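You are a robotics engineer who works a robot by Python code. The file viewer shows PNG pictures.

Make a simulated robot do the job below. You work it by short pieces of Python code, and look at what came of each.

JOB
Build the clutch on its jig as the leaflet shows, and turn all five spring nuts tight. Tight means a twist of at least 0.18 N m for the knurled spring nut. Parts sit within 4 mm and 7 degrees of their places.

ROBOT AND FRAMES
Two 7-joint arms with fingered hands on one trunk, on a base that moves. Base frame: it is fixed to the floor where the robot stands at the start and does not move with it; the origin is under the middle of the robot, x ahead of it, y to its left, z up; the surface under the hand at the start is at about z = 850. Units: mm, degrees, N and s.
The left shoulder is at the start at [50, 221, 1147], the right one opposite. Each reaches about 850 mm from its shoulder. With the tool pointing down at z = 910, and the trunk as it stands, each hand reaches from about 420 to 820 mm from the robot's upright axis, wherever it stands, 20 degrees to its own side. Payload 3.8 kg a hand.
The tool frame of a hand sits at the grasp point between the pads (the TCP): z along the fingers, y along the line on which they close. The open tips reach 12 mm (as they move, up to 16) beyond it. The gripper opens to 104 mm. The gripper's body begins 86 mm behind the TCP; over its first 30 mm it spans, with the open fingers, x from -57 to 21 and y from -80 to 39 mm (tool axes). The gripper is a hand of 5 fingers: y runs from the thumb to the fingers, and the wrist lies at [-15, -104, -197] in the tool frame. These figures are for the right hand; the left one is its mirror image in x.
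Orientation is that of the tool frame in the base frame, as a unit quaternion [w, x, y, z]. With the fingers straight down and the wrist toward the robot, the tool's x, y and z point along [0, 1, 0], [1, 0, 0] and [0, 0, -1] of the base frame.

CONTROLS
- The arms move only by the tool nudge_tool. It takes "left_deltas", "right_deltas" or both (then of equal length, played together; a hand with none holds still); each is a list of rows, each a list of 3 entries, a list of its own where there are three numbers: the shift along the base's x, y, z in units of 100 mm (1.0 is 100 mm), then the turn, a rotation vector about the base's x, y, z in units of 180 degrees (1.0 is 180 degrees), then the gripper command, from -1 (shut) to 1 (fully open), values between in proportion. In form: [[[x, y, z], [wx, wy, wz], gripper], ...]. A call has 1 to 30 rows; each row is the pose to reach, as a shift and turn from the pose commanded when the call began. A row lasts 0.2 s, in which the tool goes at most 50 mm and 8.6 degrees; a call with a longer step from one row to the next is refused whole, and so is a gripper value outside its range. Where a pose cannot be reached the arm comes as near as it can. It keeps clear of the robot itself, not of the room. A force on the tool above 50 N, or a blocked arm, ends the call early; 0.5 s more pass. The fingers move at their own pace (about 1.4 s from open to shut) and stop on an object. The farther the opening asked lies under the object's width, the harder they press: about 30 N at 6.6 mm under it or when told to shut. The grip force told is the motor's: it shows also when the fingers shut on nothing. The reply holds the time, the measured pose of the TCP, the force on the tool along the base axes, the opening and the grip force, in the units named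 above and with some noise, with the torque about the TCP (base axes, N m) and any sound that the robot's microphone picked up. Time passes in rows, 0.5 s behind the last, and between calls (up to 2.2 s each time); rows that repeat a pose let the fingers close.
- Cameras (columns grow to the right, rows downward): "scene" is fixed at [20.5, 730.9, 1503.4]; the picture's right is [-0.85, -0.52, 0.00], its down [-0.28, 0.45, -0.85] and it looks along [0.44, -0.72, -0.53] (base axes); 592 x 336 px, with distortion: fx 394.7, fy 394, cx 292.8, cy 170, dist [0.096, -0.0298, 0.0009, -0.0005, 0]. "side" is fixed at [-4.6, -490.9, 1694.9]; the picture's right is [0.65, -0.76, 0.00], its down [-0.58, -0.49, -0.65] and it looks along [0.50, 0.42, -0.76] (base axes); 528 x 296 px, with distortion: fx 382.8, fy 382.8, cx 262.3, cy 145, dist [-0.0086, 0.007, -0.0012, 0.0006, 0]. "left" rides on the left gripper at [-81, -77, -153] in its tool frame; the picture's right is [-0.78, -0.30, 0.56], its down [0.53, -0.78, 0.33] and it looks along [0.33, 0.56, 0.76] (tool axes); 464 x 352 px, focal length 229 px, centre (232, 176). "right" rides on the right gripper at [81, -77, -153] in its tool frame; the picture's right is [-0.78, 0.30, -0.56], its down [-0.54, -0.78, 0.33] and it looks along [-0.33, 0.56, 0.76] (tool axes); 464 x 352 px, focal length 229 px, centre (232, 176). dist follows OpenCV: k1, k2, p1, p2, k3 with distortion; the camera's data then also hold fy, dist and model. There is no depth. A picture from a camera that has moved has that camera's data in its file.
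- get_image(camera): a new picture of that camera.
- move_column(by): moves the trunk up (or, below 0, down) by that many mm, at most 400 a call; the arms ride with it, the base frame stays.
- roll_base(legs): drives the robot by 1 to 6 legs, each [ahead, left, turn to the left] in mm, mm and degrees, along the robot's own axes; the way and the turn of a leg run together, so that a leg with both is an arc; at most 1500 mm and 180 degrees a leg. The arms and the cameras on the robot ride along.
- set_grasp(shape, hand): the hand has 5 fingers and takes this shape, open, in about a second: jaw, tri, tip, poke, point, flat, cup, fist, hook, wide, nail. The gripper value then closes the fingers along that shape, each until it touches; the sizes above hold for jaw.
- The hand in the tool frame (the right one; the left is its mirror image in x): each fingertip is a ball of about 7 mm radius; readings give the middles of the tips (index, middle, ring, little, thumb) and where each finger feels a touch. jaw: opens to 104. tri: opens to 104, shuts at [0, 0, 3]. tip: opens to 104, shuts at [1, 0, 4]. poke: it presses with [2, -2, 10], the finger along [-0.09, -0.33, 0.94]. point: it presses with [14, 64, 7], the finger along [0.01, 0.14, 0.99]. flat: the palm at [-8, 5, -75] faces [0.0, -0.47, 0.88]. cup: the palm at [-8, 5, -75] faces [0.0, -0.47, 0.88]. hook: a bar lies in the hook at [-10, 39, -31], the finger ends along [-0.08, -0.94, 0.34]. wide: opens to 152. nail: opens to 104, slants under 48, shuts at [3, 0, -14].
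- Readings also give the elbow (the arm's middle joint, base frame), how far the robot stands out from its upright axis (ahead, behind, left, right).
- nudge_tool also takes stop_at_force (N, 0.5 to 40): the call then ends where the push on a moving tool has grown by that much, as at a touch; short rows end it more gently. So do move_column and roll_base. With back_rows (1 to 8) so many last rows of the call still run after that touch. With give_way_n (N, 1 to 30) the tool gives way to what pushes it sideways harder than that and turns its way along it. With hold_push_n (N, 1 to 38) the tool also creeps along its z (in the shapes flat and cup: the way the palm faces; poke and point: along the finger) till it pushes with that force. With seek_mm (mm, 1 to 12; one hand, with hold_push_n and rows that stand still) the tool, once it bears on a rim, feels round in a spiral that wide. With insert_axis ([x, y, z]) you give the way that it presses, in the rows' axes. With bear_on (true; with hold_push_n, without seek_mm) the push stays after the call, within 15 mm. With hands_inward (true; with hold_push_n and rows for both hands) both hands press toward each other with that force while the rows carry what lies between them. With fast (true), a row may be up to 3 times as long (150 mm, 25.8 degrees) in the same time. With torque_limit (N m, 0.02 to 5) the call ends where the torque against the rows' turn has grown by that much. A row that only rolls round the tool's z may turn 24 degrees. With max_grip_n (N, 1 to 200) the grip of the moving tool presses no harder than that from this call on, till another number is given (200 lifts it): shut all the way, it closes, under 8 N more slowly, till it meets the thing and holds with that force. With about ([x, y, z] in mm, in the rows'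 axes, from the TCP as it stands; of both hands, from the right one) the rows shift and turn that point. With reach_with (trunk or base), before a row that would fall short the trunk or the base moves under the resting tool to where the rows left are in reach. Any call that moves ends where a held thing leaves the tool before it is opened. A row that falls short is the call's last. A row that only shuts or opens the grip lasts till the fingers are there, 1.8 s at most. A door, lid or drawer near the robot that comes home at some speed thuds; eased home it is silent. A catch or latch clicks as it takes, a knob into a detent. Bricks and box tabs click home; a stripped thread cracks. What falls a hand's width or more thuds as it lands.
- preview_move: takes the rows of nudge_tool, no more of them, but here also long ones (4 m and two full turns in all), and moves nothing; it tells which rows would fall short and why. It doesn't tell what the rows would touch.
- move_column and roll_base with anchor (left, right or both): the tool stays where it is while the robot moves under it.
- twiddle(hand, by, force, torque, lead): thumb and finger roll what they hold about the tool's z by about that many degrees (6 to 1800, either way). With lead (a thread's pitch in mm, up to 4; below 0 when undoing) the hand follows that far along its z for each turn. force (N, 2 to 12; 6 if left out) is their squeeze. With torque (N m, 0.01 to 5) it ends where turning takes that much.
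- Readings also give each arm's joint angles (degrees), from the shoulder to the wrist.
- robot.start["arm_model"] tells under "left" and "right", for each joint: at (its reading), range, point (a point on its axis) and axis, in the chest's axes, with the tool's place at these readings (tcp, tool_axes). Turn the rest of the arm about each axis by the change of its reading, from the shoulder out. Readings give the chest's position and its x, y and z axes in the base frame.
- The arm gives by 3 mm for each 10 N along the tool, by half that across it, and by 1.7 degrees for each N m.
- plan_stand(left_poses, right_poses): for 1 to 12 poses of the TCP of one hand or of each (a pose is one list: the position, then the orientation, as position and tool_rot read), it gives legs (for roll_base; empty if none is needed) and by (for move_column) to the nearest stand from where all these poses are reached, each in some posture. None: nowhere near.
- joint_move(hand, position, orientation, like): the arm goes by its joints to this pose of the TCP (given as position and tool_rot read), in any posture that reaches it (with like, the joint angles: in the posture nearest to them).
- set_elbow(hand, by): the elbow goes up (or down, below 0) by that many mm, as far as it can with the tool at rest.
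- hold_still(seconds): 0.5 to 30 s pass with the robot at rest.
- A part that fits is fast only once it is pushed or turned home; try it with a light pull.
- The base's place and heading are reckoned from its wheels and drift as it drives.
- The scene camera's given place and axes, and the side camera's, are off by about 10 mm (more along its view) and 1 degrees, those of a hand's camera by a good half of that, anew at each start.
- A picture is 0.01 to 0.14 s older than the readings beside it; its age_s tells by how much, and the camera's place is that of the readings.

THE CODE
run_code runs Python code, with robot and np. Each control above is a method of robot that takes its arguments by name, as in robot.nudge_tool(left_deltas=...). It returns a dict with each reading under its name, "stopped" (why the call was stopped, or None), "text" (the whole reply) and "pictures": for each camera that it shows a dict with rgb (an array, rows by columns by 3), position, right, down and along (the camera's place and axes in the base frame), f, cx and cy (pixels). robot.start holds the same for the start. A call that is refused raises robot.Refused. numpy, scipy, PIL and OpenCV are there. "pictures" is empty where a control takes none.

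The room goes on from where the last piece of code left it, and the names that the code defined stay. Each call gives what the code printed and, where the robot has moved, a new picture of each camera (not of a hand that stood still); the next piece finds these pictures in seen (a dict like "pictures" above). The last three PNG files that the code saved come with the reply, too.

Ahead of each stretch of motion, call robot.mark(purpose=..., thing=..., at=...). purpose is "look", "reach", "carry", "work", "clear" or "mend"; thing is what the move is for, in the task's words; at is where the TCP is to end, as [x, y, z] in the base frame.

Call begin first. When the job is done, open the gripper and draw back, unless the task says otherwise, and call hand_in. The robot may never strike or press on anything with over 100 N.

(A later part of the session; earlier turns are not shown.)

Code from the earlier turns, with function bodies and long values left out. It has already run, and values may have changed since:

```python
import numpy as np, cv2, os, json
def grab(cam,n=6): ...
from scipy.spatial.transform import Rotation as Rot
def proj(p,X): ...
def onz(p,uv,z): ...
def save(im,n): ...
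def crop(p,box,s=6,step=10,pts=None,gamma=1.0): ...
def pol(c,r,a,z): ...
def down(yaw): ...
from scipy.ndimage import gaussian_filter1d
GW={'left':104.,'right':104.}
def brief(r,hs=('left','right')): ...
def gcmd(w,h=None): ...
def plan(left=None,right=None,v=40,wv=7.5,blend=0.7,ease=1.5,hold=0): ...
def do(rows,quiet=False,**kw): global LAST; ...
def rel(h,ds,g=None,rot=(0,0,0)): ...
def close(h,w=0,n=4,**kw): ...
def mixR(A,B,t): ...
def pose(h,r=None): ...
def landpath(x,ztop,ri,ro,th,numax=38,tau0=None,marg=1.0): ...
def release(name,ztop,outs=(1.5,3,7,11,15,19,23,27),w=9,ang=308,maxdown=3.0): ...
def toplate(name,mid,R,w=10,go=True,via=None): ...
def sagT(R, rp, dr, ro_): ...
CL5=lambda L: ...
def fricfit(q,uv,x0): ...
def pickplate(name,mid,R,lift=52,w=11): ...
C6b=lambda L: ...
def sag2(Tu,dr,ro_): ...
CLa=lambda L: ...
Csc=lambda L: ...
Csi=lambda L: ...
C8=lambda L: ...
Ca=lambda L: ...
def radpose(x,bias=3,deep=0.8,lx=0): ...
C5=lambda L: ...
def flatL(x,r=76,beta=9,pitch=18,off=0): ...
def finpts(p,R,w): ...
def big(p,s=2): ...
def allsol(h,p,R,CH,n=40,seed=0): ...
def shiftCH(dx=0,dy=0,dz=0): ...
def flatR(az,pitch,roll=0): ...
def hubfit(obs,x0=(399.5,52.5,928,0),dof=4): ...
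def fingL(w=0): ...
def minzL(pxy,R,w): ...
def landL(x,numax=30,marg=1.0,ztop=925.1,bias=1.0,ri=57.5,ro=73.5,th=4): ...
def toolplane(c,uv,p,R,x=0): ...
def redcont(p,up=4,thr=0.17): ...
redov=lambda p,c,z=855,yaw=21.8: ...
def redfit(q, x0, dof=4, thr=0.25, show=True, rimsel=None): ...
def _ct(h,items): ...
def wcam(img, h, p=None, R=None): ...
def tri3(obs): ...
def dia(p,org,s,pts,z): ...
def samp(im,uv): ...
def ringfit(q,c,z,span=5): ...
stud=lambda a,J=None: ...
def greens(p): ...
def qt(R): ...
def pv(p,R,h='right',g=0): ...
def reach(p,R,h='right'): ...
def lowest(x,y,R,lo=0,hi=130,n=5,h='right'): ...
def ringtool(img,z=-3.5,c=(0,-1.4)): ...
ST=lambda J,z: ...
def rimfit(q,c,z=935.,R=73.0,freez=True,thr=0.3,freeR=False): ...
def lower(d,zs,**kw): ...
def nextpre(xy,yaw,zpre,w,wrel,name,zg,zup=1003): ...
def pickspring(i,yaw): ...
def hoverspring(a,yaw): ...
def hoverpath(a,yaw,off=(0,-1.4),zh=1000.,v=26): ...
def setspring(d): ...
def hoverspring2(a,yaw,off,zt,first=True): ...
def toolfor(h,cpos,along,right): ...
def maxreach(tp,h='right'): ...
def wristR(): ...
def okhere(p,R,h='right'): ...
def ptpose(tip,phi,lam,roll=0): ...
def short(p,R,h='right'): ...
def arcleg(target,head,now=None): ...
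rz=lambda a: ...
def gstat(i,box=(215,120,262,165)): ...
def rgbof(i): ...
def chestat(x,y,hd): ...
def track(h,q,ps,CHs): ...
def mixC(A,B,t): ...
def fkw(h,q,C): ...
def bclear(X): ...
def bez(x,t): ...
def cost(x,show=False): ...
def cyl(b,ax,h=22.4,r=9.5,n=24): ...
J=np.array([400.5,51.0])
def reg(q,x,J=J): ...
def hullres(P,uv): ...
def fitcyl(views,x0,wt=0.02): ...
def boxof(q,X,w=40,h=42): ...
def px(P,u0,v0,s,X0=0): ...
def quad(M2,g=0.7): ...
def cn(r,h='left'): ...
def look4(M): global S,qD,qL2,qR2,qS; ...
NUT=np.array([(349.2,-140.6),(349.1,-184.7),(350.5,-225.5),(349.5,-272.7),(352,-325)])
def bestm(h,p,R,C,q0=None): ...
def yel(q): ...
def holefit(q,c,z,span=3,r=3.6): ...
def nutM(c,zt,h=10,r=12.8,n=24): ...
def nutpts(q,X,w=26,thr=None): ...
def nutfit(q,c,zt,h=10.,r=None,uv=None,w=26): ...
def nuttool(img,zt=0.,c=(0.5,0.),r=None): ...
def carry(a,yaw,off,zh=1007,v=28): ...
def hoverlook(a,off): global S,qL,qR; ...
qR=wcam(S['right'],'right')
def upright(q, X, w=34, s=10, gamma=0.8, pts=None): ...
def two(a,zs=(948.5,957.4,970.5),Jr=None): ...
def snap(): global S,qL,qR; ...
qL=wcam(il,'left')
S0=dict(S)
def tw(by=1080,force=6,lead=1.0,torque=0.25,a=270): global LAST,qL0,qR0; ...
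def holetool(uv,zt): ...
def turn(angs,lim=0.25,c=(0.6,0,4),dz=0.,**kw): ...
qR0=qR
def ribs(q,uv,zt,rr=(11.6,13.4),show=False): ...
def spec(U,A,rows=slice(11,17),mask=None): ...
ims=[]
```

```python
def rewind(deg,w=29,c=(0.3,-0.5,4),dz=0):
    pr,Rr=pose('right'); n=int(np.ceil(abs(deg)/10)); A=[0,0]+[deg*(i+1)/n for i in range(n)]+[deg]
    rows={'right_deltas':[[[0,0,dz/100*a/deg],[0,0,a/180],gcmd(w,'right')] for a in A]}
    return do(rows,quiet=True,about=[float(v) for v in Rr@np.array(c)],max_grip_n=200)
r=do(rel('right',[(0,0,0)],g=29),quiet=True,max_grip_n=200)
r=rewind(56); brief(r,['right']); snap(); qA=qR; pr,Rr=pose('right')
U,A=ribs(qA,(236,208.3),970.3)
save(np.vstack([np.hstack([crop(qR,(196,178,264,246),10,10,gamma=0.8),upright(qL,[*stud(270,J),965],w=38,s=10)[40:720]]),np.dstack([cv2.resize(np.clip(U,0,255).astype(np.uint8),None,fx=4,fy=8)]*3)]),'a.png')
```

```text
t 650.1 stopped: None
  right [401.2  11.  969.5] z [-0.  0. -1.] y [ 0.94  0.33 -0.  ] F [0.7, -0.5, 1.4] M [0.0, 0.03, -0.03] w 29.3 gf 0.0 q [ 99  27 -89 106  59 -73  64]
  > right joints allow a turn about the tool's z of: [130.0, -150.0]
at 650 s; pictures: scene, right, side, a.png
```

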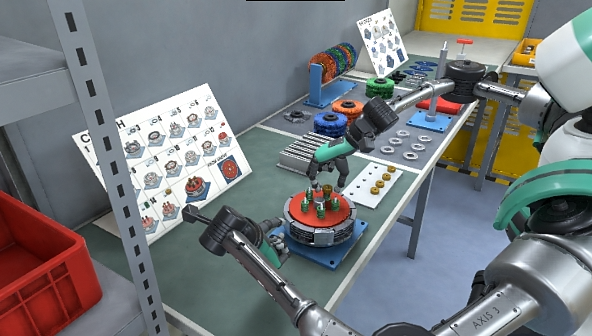

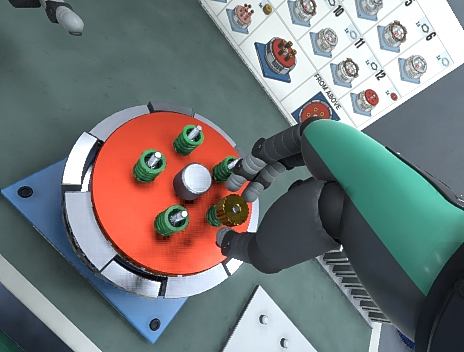

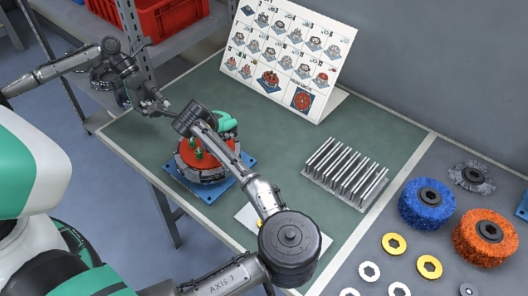

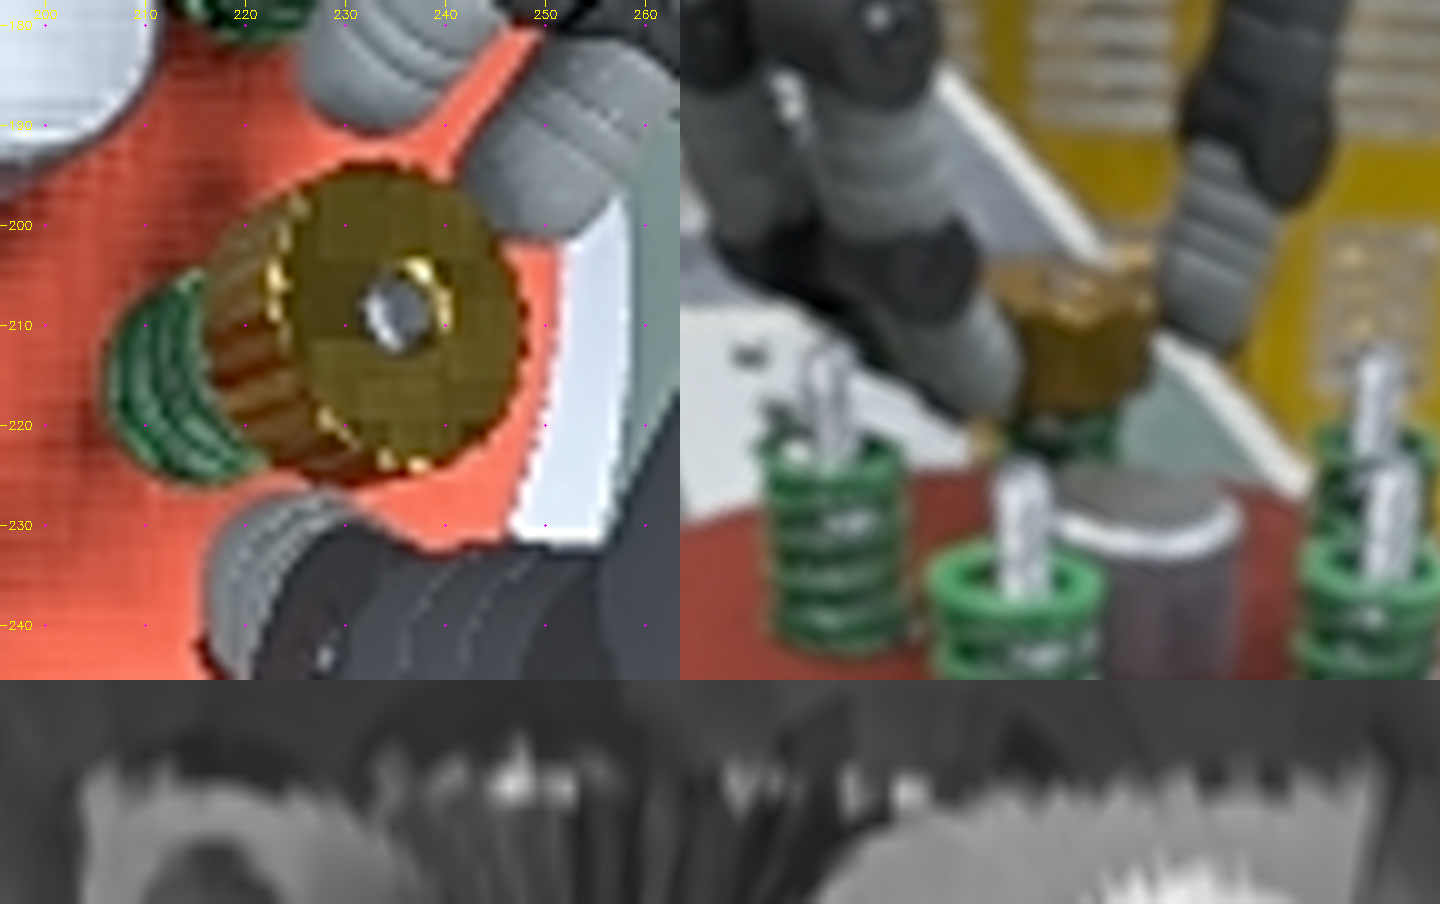

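```python
r=close('right',0,4,max_grip_n=27)
r=turn(list(range(3,46,3)),lim=0.27,c=(0,0.3,4),dz=1)
snap(); qB_=qR; save(np.hstack([crop(q,(196,178,264,246),10,10,gamma=0.8) for q in (qA,qR)]),'a.png')
```

```text
t 651.6 stopped: None
  right [401.5  10.7 969. ] z [-0.  0. -1.] y [ 0.94  0.33 -0.  ] F [0.6, -0.5, 0.6] M [0.02, 0.01, -0.08] w 17.5 gf 19.1 q [ 99  27 -89 106  58 -73  64]
  > left_mean force: [0.33, 0.02, 0.17]
  > right_mean force: [0.31, -0.18, 0.06]
  > right_touch: [[7.8, 11.1, 4.0], [-5.8, 10.4, 2.7], -, -, [-0.6, -12.8, 2.9]]
  > right joints allow a turn about the tool's z of: [130.0, -150.0]
t 657.8 stopped: None
  right [398.7   7.6 969.7] z [-0. -0. -1.] y [ 0.9  -0.43 -0.  ] F [-7.0, -8.3, 0.5] M [-0.02, -0.06, 0.12] w 14.5 gf 27.2 q [ 100   12  -90   96   57 -102  105]
  > right_touch: [[6.2, 12.1, 4.0], [-5.5, 6.8, 4.4], -, -, [-0.5, -11.7, 2.5]]
  > right joints allow a turn about the tool's z of: [90.0, -190.0]
yaw 19.1 -> -25.4 [5.2, 16.1, 3.7] [-1.7, -15.8, 1.7]
at 658 s; pictures: scene, right, side, a.png
```

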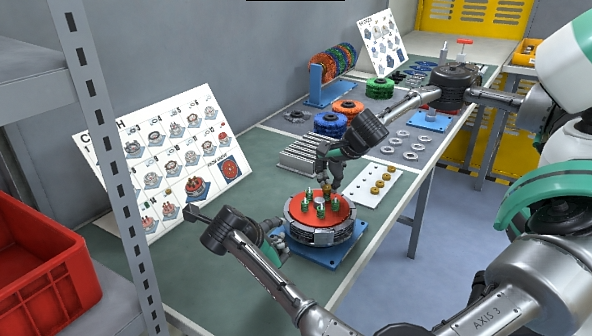

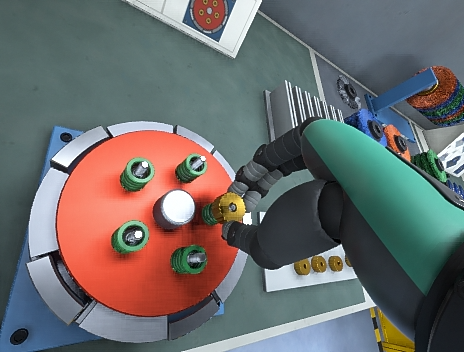

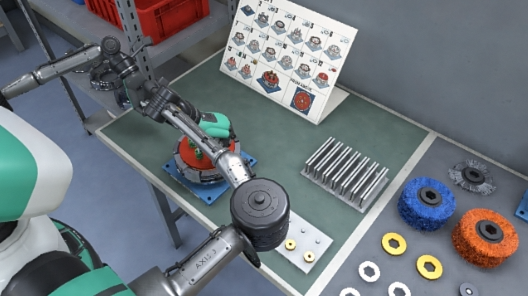

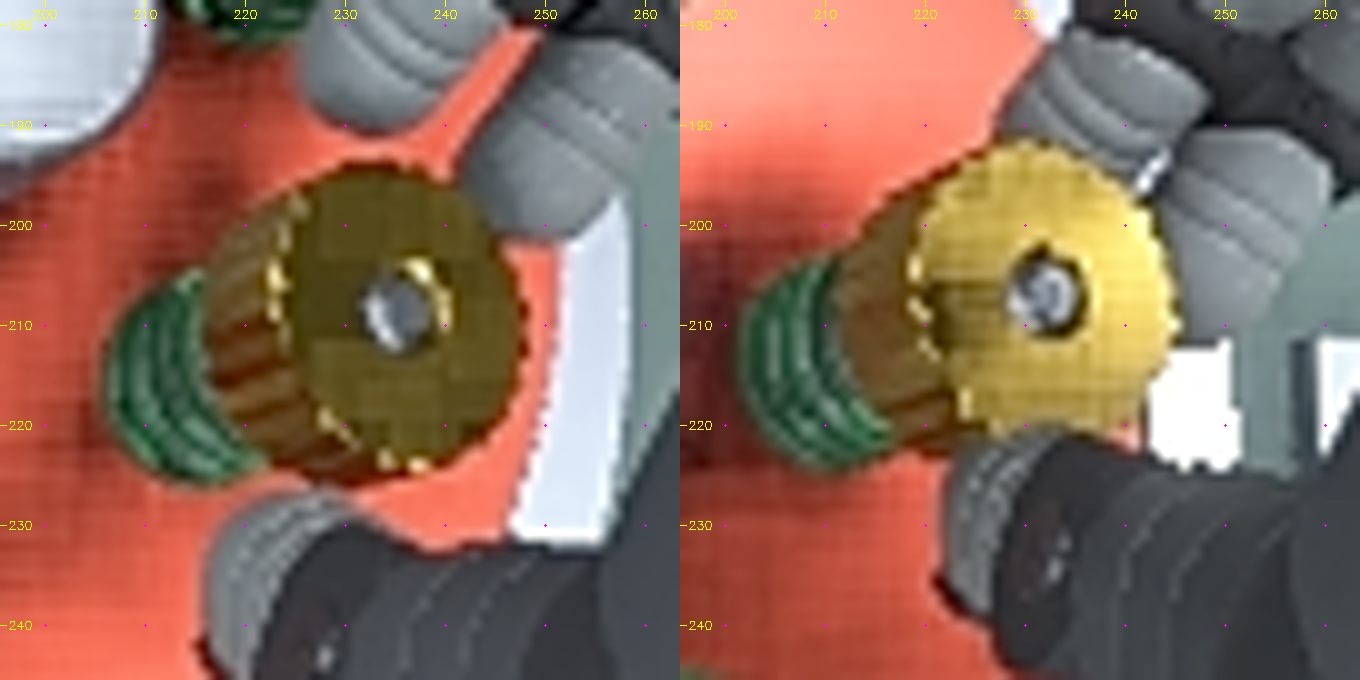

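```python
r=do(rel('right',[(0,0,0)],g=29),max_grip_n=200)
snap(); il=grab('left',16); qLn=wcam(il,'left'); qLo=wcam(S0['left'],'left')
save(np.hstack([upright(dict(qLn,rgb=i['rgb']),[J[0]+10,J[1]+40,925],w=62,s=6,gamma=0.65) for i in (S0['left'],il)]),'a.png')
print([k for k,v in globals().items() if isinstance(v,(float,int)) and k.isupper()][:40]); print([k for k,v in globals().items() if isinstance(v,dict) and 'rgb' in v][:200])
```

```text
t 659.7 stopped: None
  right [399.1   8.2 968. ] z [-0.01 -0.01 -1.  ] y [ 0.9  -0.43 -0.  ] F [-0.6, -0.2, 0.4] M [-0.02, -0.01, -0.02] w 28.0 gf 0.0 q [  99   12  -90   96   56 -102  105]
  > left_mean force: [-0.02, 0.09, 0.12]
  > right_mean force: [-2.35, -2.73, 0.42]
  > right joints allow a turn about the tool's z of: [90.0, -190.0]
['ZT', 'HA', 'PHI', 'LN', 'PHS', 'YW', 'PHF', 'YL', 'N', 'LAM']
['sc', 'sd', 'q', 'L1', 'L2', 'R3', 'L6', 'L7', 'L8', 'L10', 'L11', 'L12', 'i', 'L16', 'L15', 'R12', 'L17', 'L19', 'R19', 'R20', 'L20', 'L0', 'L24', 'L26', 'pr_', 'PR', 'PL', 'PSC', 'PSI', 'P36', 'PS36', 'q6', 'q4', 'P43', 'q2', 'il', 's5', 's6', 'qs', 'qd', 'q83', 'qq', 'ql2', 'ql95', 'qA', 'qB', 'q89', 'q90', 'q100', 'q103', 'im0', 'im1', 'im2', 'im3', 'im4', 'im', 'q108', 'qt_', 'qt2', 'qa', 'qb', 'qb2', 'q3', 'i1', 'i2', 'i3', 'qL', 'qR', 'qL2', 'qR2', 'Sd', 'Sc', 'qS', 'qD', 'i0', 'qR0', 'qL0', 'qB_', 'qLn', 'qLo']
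at 660 s; pictures: scene, right, side, a.png
```

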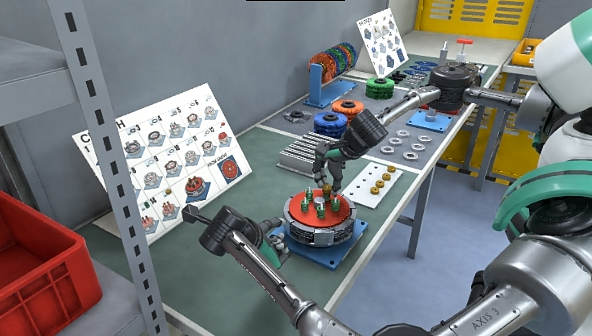

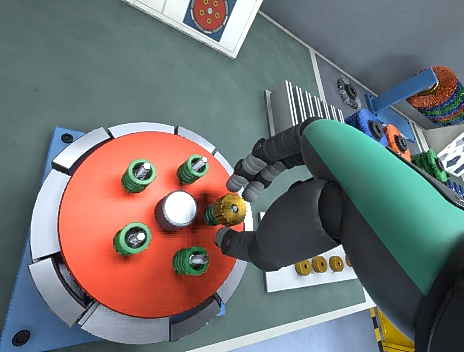

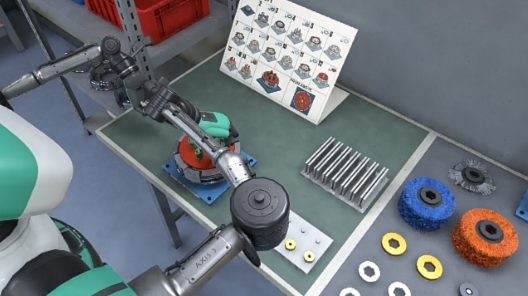

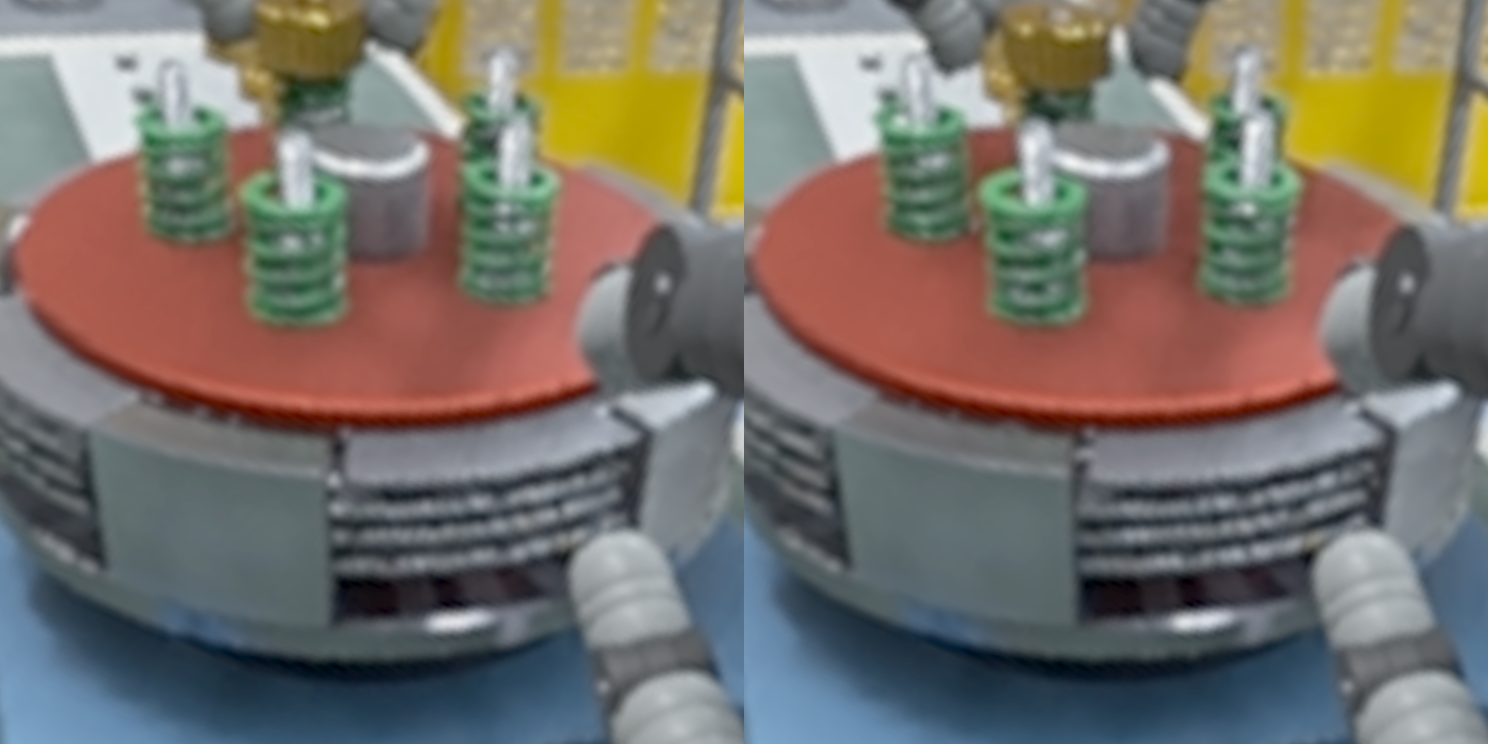

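```python
ir=grab('right',16); qC=wcam(ir,'right')
def unwrap(q,c,zt,h=12):
    A=np.arange(0,360,0.5); f=q['rgb'].astype(float); g=f[...,1]
    top=np.array([samp(g,proj(q,pol(c,r_,A,zt))) for r_ in np.arange(10,15.5,0.25)])
    side=np.array([samp(g,proj(q,pol(c,12.8,A,z))) for z in np.arange(zt,zt-h-1,-0.5)])
    return np.vstack([top,side])
def hpf(U):
    V=U-gaussian_filter1d(U,14,axis=1,mode='wrap'); return np.clip(128+3*V,0,255)
out=[]
for q,uv in ((qA,(235.6,208.2)),(qC,None)):
    if uv is None:
        c0=np.ravel(onz(q,[(234.5,207.5)],970.3))[:2]; c,s_=holefit(q,c0,970.3); print(proj(q,np.array([[*c,970.3]])),s_)
    else: c=np.ravel(onz(q,[uv],970.3))[:2]
    U=unwrap(q,c,970.3); out.append(cv2.resize(hpf(U).astype(np.uint8),None,fx=2,fy=6,interpolation=cv2.INTER_LINEAR))
im=np.dstack([np.vstack(out)]*3).copy()
for a in range(0,360,15): cv2.line(im,(a*4,0),(a*4,im.shape[0]),(255,0,0),1) if a%45==0 else cv2.line(im,(a*4,270),(a*4,310),(255,0,0),1)
save(im,'a.png'); save(np.hstack([crop(q,(211,188,253,230),16,10,gamma=0.7) for q in (qA,qC)]),'b.png')
```

```text
[[235.82 209.5 ]] 0.28
at 660 s; pictures: a.png, b.png
```

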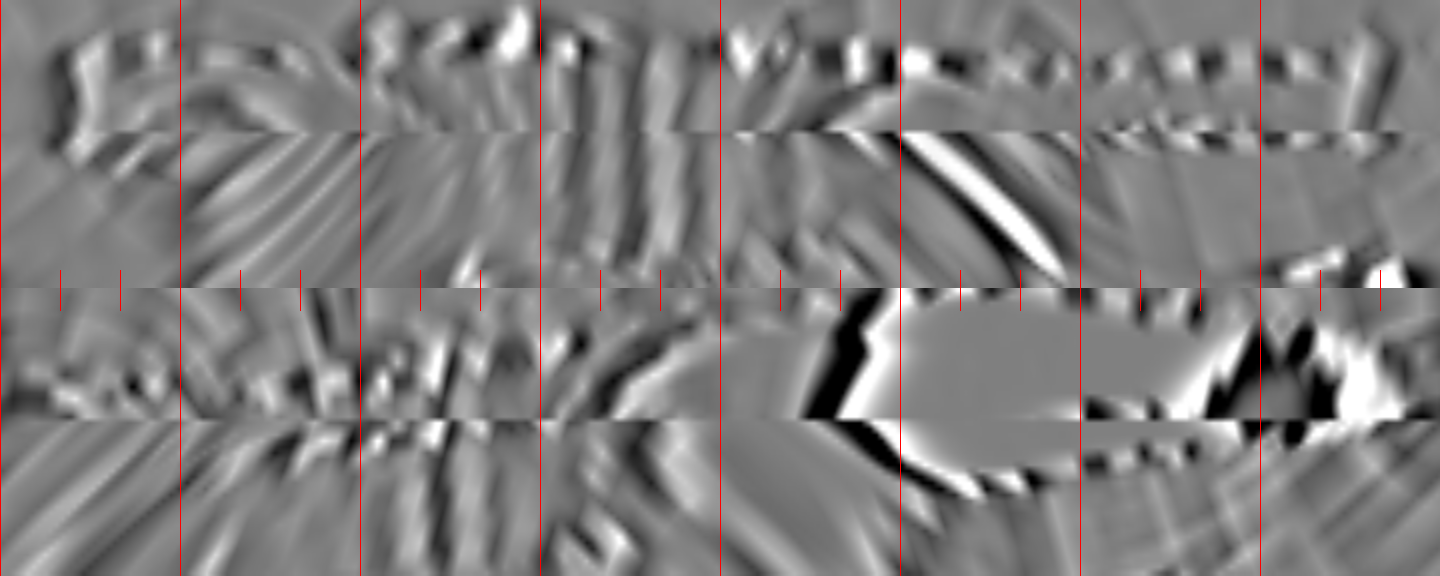

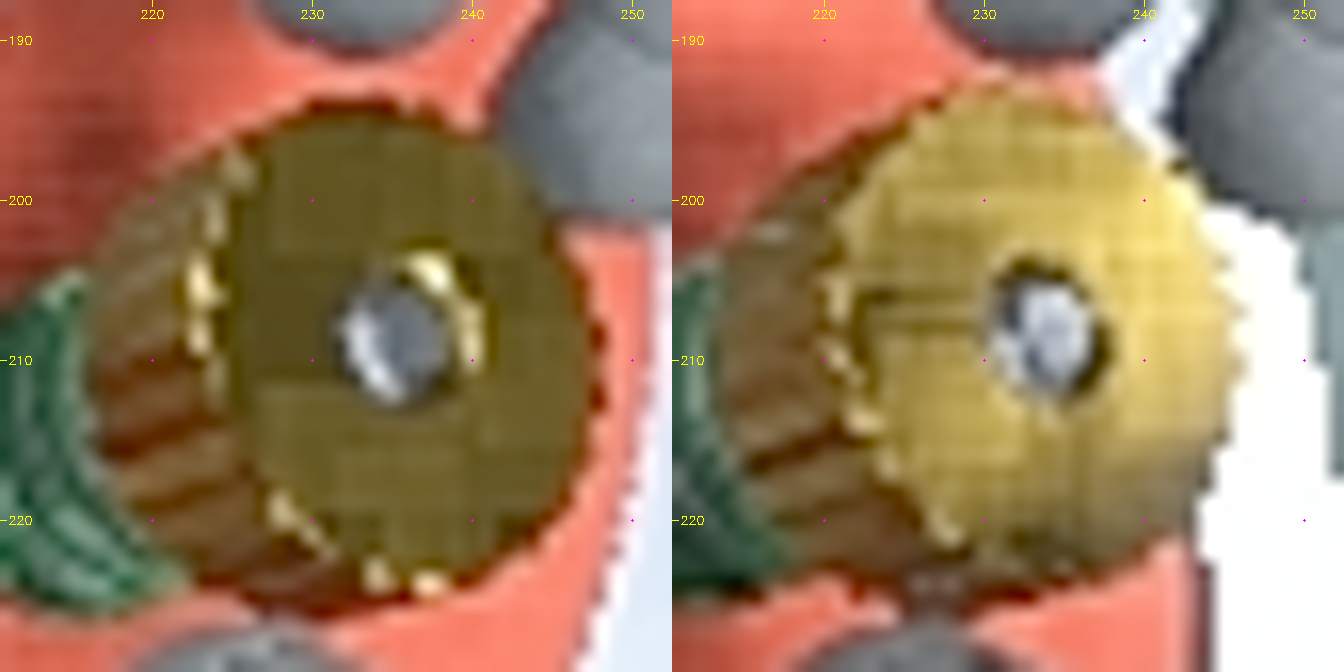

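```python
def ribshow(L,zt=970.3):
    out=[]
    for q,uv in L:
        c=np.ravel(onz(q,[uv],zt))[:2]; U=unwrap(q,c,zt); out.append(cv2.resize(hpf(U).astype(np.uint8),None,fx=2,fy=5,interpolation=cv2.INTER_LINEAR))
        s=U[28:42].mean(0); s=s-gaussian_filter1d(s,14,mode='wrap'); az=np.degrees(np.arctan2(*(q['position'][:2]-c)[::-1]))%360
        from scipy.signal import find_peaks
        pk,pp=find_peaks(-s,prominence=4); print('az',round(az),[(p/2,round(x)) for p,x in zip(pk.tolist(),pp['prominences']) if abs((p/2-az+180)%360-180)<55])
    im=np.dstack([np.vstack(out)]*3).copy()
    for a in range(0,360,45): cv2.line(im,(a*4,0),(a*4,im.shape[0]),(255,0,0),1)
    save(im,'a.png')
ribshow([(qA,(235.5,207.7)),(qC,(233.4,207.7))])
```

```text
az 156 [(117.5, 5), (131.0, 4), (145.0, 20), (160.5, 30), (175.0, 26), (198.5, 16)]
az 110 [(74.5, 7), (91.0, 5), (104.5, 17), (118.5, 40), (132.5, 21), (155.0, 17)]
at 660 s; pictures: a.png
```

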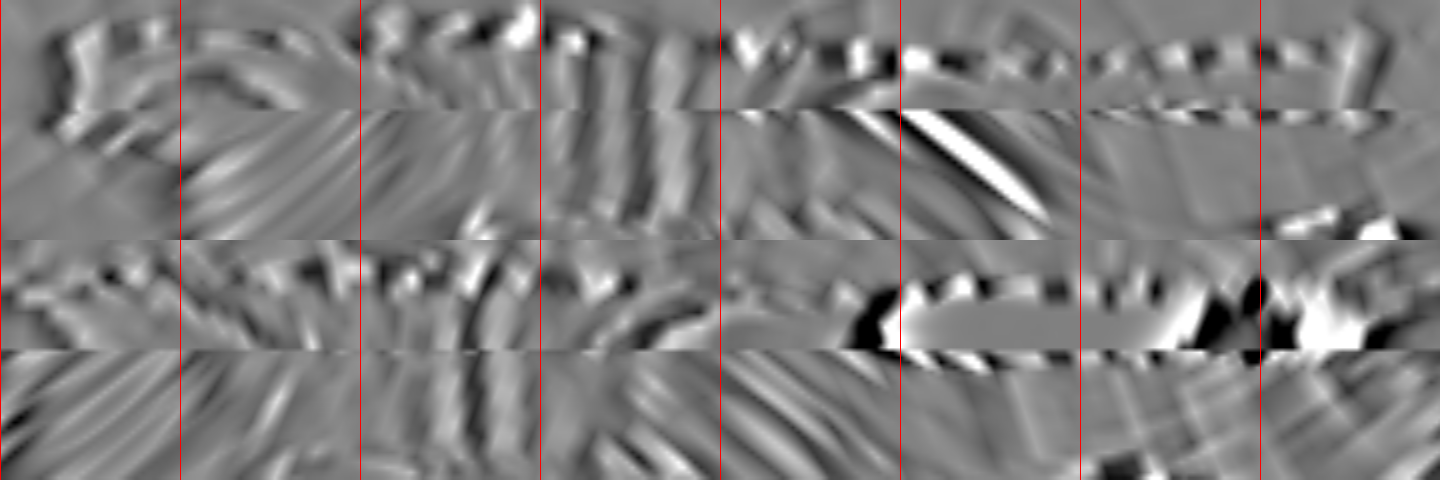

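```python
def yawof(h='right'):
    R=pose(h)[1]; return np.degrees(np.arctan2(R[1,1],R[0,1]))
def nutcentre(uv,zt=970.4):
    pr,Rr=pose('right'); e=holetool(uv,pr[2]-zt); return pr[:2]+Rr[:2,:2]@e,e
def windto(yaw,NC,z=969.6,w=29,cc=(0,0.0)):
    pr,Rr=pose('right'); Rd=down(yaw); tgt=np.array([*(NC-Rd[:2,:2]@cc),z]); y0=yawof(); n=max(2,int(np.ceil(abs(yaw-y0)/14))); rows=[]
    tl=Rot.from_matrix(down(y0)@Rr.T).as_rotvec()
    for t in list(np.arange(1,n+1)/n)+[1]:
        rows.append([((tgt-pr)*min(1,1.5*t)/100).tolist(),[0,0,(yaw-y0)*t/180],gcmd(w,'right')])
    return do({'right_deltas':rows},quiet=True,max_grip_n=200)
def stroke(deg,F=20,lim=0.26,step=5,c=(0,0.3,4),pitch=1.25):
    pr,Rr=pose('right'); A=[0,0,0]+list(np.arange(step,deg+.1,step))
    rows={'right_deltas':[[[0,0,-pitch*a/360/100],[0,0,-float(a)/180],-1] for a in A]}
    y0=yawof(); r=do(rows,torque_limit=lim,max_grip_n=F,about=[float(v) for v in Rr@np.array(c)])
    print('yaw',round(y0,1),'->',round(yawof(),1),r['right_fingertips'][:2],r['right_fingertips'][4]); return r
NC,e=nutcentre((233.4,207.7)); print(NC,e)
robot.mark(purpose='work',thing='first spring nut',at=[*map(float,NC),969.6])
r=windto(45,NC); brief(r,['right']); snap(); qA=qR
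r=stroke(80); snap(); save(np.hstack([crop(q,(205,183,260,238),13,10,gamma=0.8) for q in (qA,qR)]),'a.png')
```

```text
[399.3   10.46] [ 2.13 -0.79]
t 661.6 stopped: None
  right [401.8  14.  971.3] z [ 0. -0. -1.] y [0.71 0.7  0.  ] F [-0.5, 0.2, -0.7] M [-0.01, 0.02, 0.01] w 28.9 gf 0.0 q [ 97  31 -86 103  71 -60  32]
  > right joints allow a turn about the tool's z of: [160.0, -120.0]
t 667.1 stopped: None
  right [408.9  14.8 971.1] z [ 0.01  0.   -1.  ] y [ 0.81 -0.58  0.  ] F [19.4, 4.8, 0.2] M [-0.05, -0.08, 0.08] w 2.0 gf 20.2 q [ 102    8  -92   90   60 -104  113]
  > right_touch: [[2.5, 2.4, 4.3], [-10.2, 4.0, 3.7], -, -, [4.1, -0.8, 2.8]]
  > right joints allow a turn about the tool's z of: [80.0, -200.0]
yaw 44.6 -> -35.5 [[2.8, 4.6, 3.6], [-11.1, 8.7, 4.5]] [8.9, 1.9, -0.8]
at 667 s; pictures: scene, right, side, a.png
```

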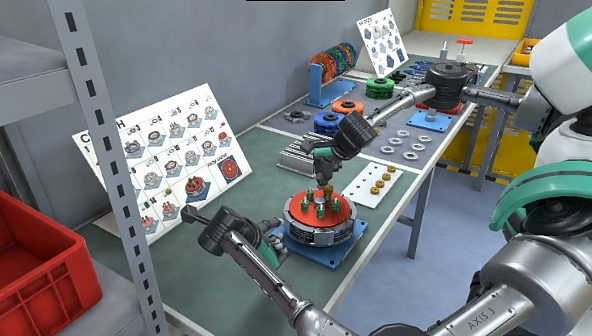

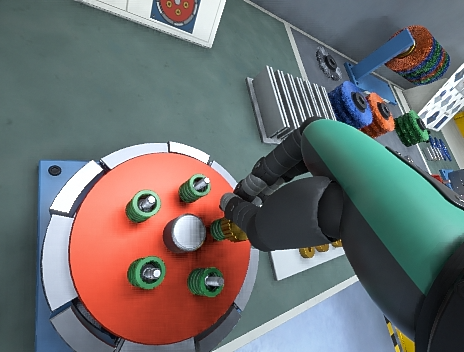

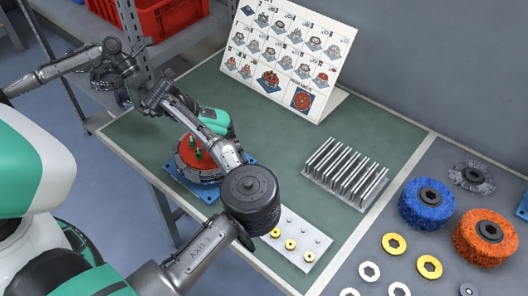

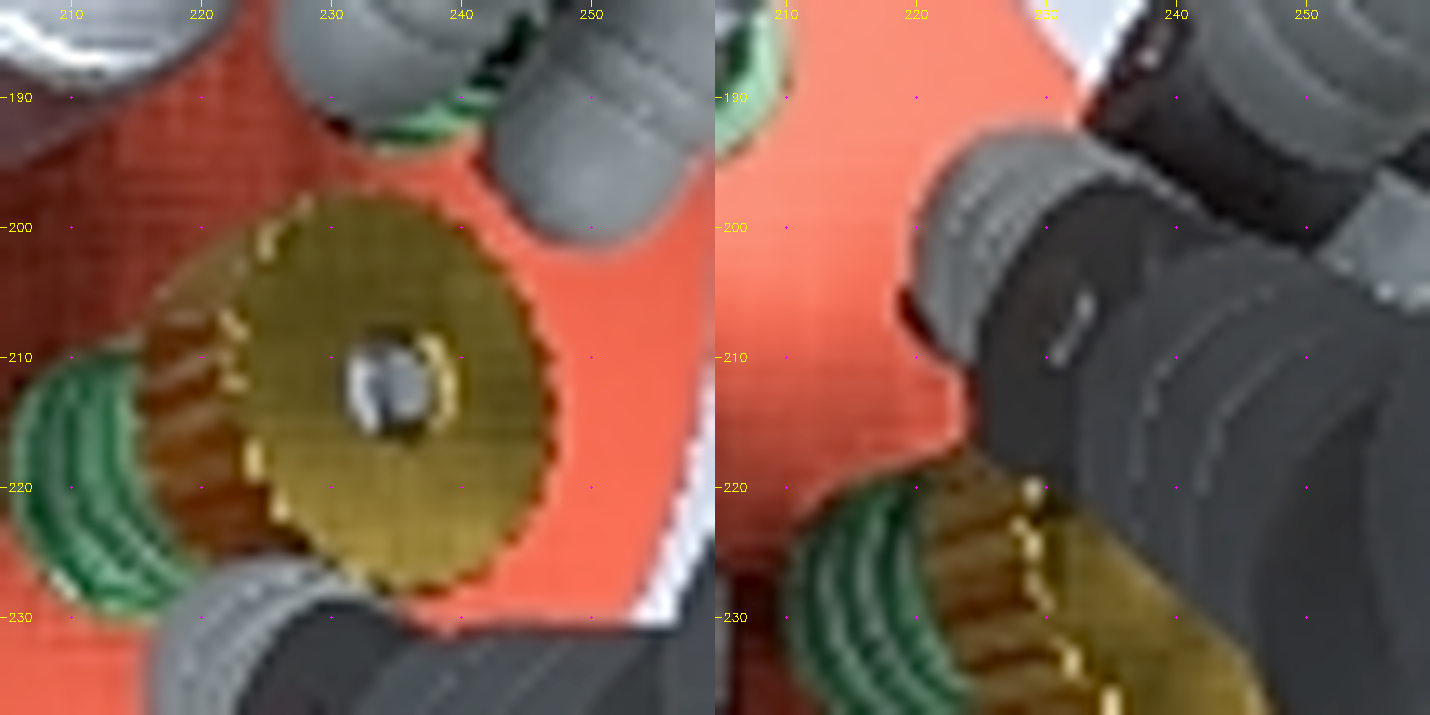

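```python
robot.mark(purpose='mend',thing='first spring nut',at=[401,13,976])
r=do({'right_deltas':[[[0,0,z/100],[0,0,0],gcmd(w,'right')] for z,w in ((2,12),(4,22),(5,32),(5,34),(5,34),(5,34),(5,34))]},max_grip_n=200); print(r['right_fingertips'])
snap(); x,n,m=rimfit(qR,J,R=73.45,freez=False); print(x,n,m)
save(np.hstack([crop(qR,(115,135,275,295),5,20,pts=proj(qR,ST(x[:2],970.5))),upright(qL,[*J,950],w=80,s=5)]),'a.png')
```

```text
t 668.9 stopped: None
  right [401.1  15.7 975.1] z [ 0.  0. -1.] y [ 0.82 -0.58  0.  ] F [0.5, 0.8, -0.8] M [-0.02, -0.02, -0.02] w 34.9 gf 0.0 q [ 103    8  -92   90   61 -105  113]
  > left_mean force: [0.07, 0.09, -0.05]
  > right_mean force: [0.03, 0.16, 0.15]
  > right joints allow a turn about the tool's z of: [80.0, -200.0]
[[9.2, 23.9, 3.6], [-9.3, 25.1, 4.8], [-24.4, -7.2, -55.1], [-35.7, -8.6, -61.9], [0.6, -25.0, 2.8]]
[400.97  49.98 935.    73.45] 371 0.32
at 669 s; pictures: scene, right, side, a.png
```

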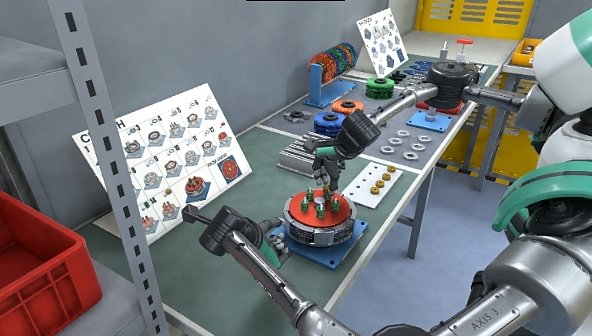

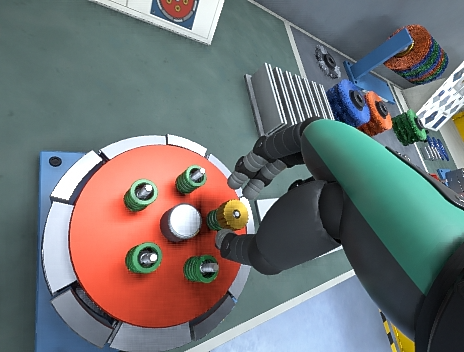

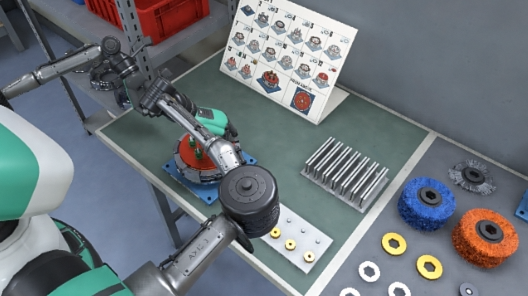

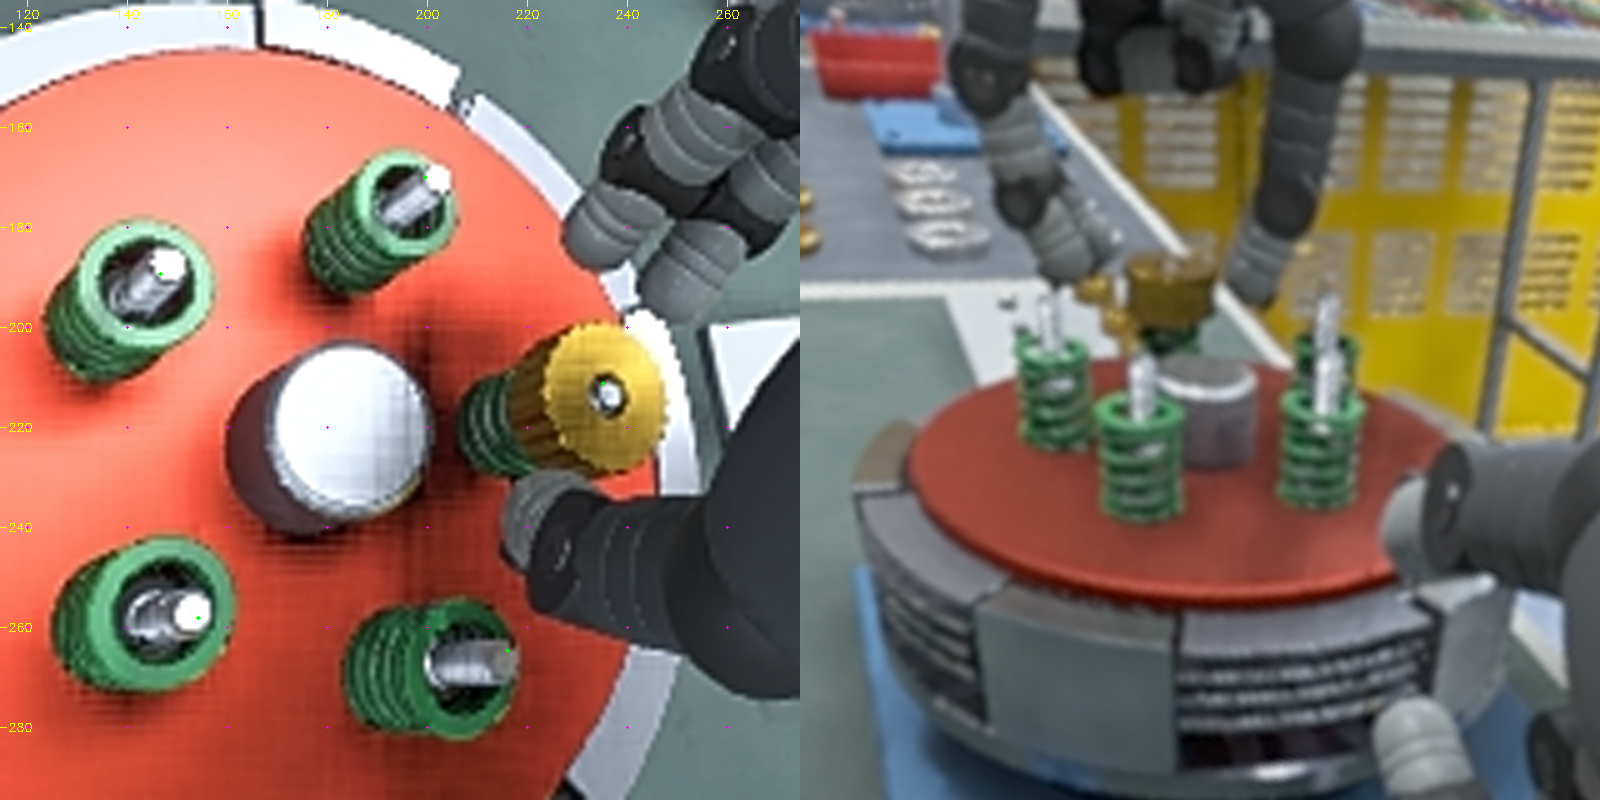

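```python
def gonut(k,name,zpre=912,w=40,yaw=0):
    pr,Rr=pose('right'); Rs=down(yaw); pre=np.array([*NUT[k],zpre]); xy=NUT[k]
    robot.mark(purpose='clear',thing='spring nut',at=[float(pr[0]),float(pr[1]),1000])
    rows=plan(right=[([pr[0],pr[1],990],Rr,None,14),([pr[0]+(xy[0]-pr[0])*.15,pr[1]-22,1004],mixR(Rr,Rs,0.1),None,28),([pr[0]+(xy[0]-pr[0])*.6,min(-60,pr[1]-60),997],mixR(Rr,Rs,0.6),w),(pre+[0,8,30],Rs,w,34),(pre,Rs,w,18)],v=38,wv=7.5,blend=0.8,ease=1.5,hold=1)
    robot.mark(purpose='reach',thing=name,at=[*map(float,xy),870.5]); return do(rows,max_grip_n=200)
NUT=NUT+[0.3,-0.7]
r=gonut(1,'second spring nut')
LAST=robot.set_grasp(shape='tip',hand='right'); GW['right']=104
def aimnut(k):
    global qR
    qR=wcam(grab('right'),'right'); x,n,N,sel=nutfit(qR,NUT[k],870.3,h=12,w=22); print('nut',np.round(x,2),n,N)
    return x[:2],crop(qR,boxof(qR,[*NUT[k],866],24,24),14,10,pts=proj(qR,nutM(x[:2],870.3,12,r=x[2])))
c,a=aimnut(1); save(a,'a.png')
```

```text
t 671.7 stopped: None
  right [ 348.3 -186.   912.1] z [-0.01  0.   -1.  ] y [ 1.   -0.01 -0.01] F [0.7, -0.9, 1.0] M [0.0, 0.01, 0.0] w 39.6 gf 0.1 q [ 102   62 -103  132   49  -71   78]
  > right joints allow a turn about the tool's z of: [100.0, -230.0]
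nut [ 349.26 -186.4    11.99] 119 122
at 673 s; pictures: scene, right, side, a.png
```

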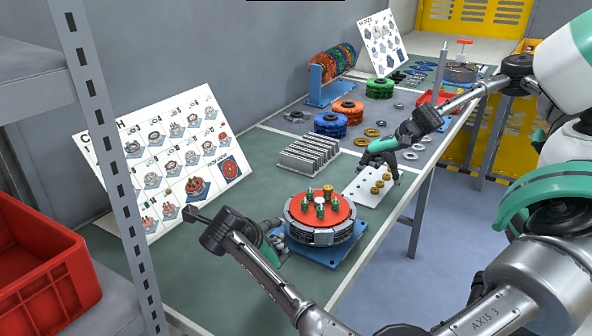

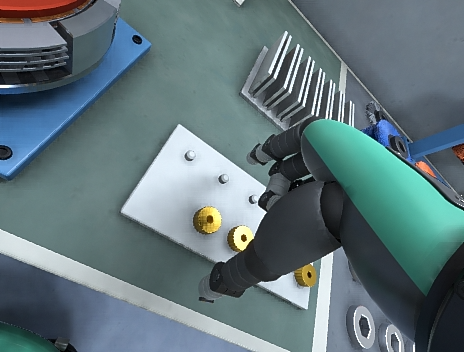

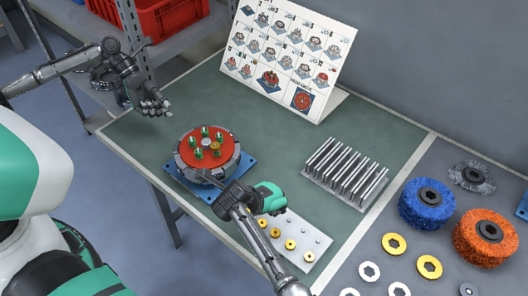

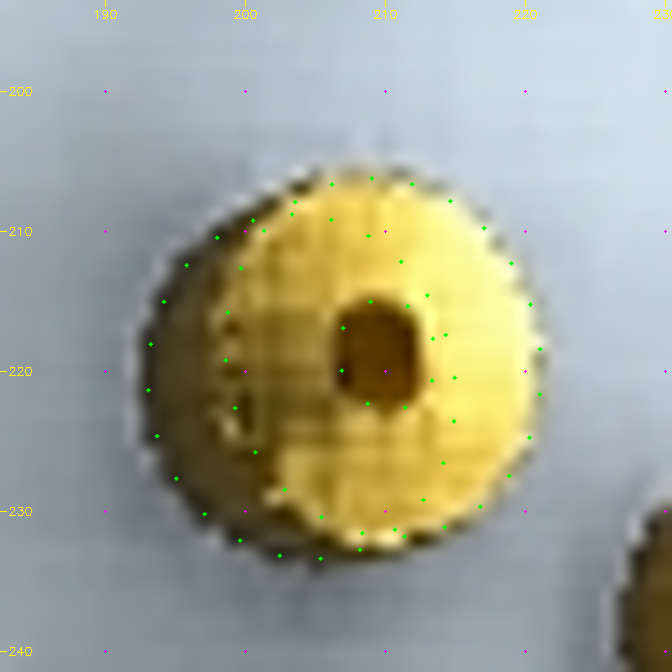

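```python
def descend(k):
    global qR
    c,s_=holefit(qR,NUT[k],870.); x,n,N,sel=nutfit(qR,NUT[k],870.,h=10,w=22); print('hole',np.round(c,2),s_,'outline',np.round(x,2))
    if s_<0.7: c=x[:2]+[0.3,0]
    pr,Rr=pose('right'); Rs=down(0); tgt=np.array([c[0]-0.3,c[1]-0.6,873.5])
    r=do(plan(right=[([*tgt[:2],903],Rs,50,5),(tgt+[0,0,6],Rs,35,10),(tgt,Rs,34,4)],ease=1.5,hold=1))
    qR=wcam(grab('right'),'right'); pr,Rr=pose('right'); x,n,N,sel=nutfit(qR,c,870.); e=Rr.T@(np.r_[x[:2],865]-pr); print(np.round(x,2),n,N,'in tool',np.round(e,2),r['right_fingertips'][0],r['right_fingertips'][4])
    save(crop(qR,(205,180,265,240),12,10,pts=proj(qR,nutM(x[:2],870.,r=x[2]))),'a.png'); return e
e=descend(1)
```

```text
hole [ 349.23 -186.12] 0.91 outline [ 348.95 -186.18   12.33]
t 675.0 stopped: None
  right [ 349.2 -187.3  872.7] z [-0.  0. -1.] y [ 1.  0. -0.] F [0.5, 0.8, 0.1] M [0.0, -0.03, -0.06] w 33.4 gf 0.1 q [  97   62 -105  130   43  -68   80]
  > right joints allow a turn about the tool's z of: [100.0, -230.0]
[ 348.71 -185.98   12.32] 143 143 in tool [ 1.31 -0.45  7.7 ] [0.3, 25.4, 4.4] [0.1, -25.3, 3.0]
at 675 s; pictures: scene, right, side, a.png
```

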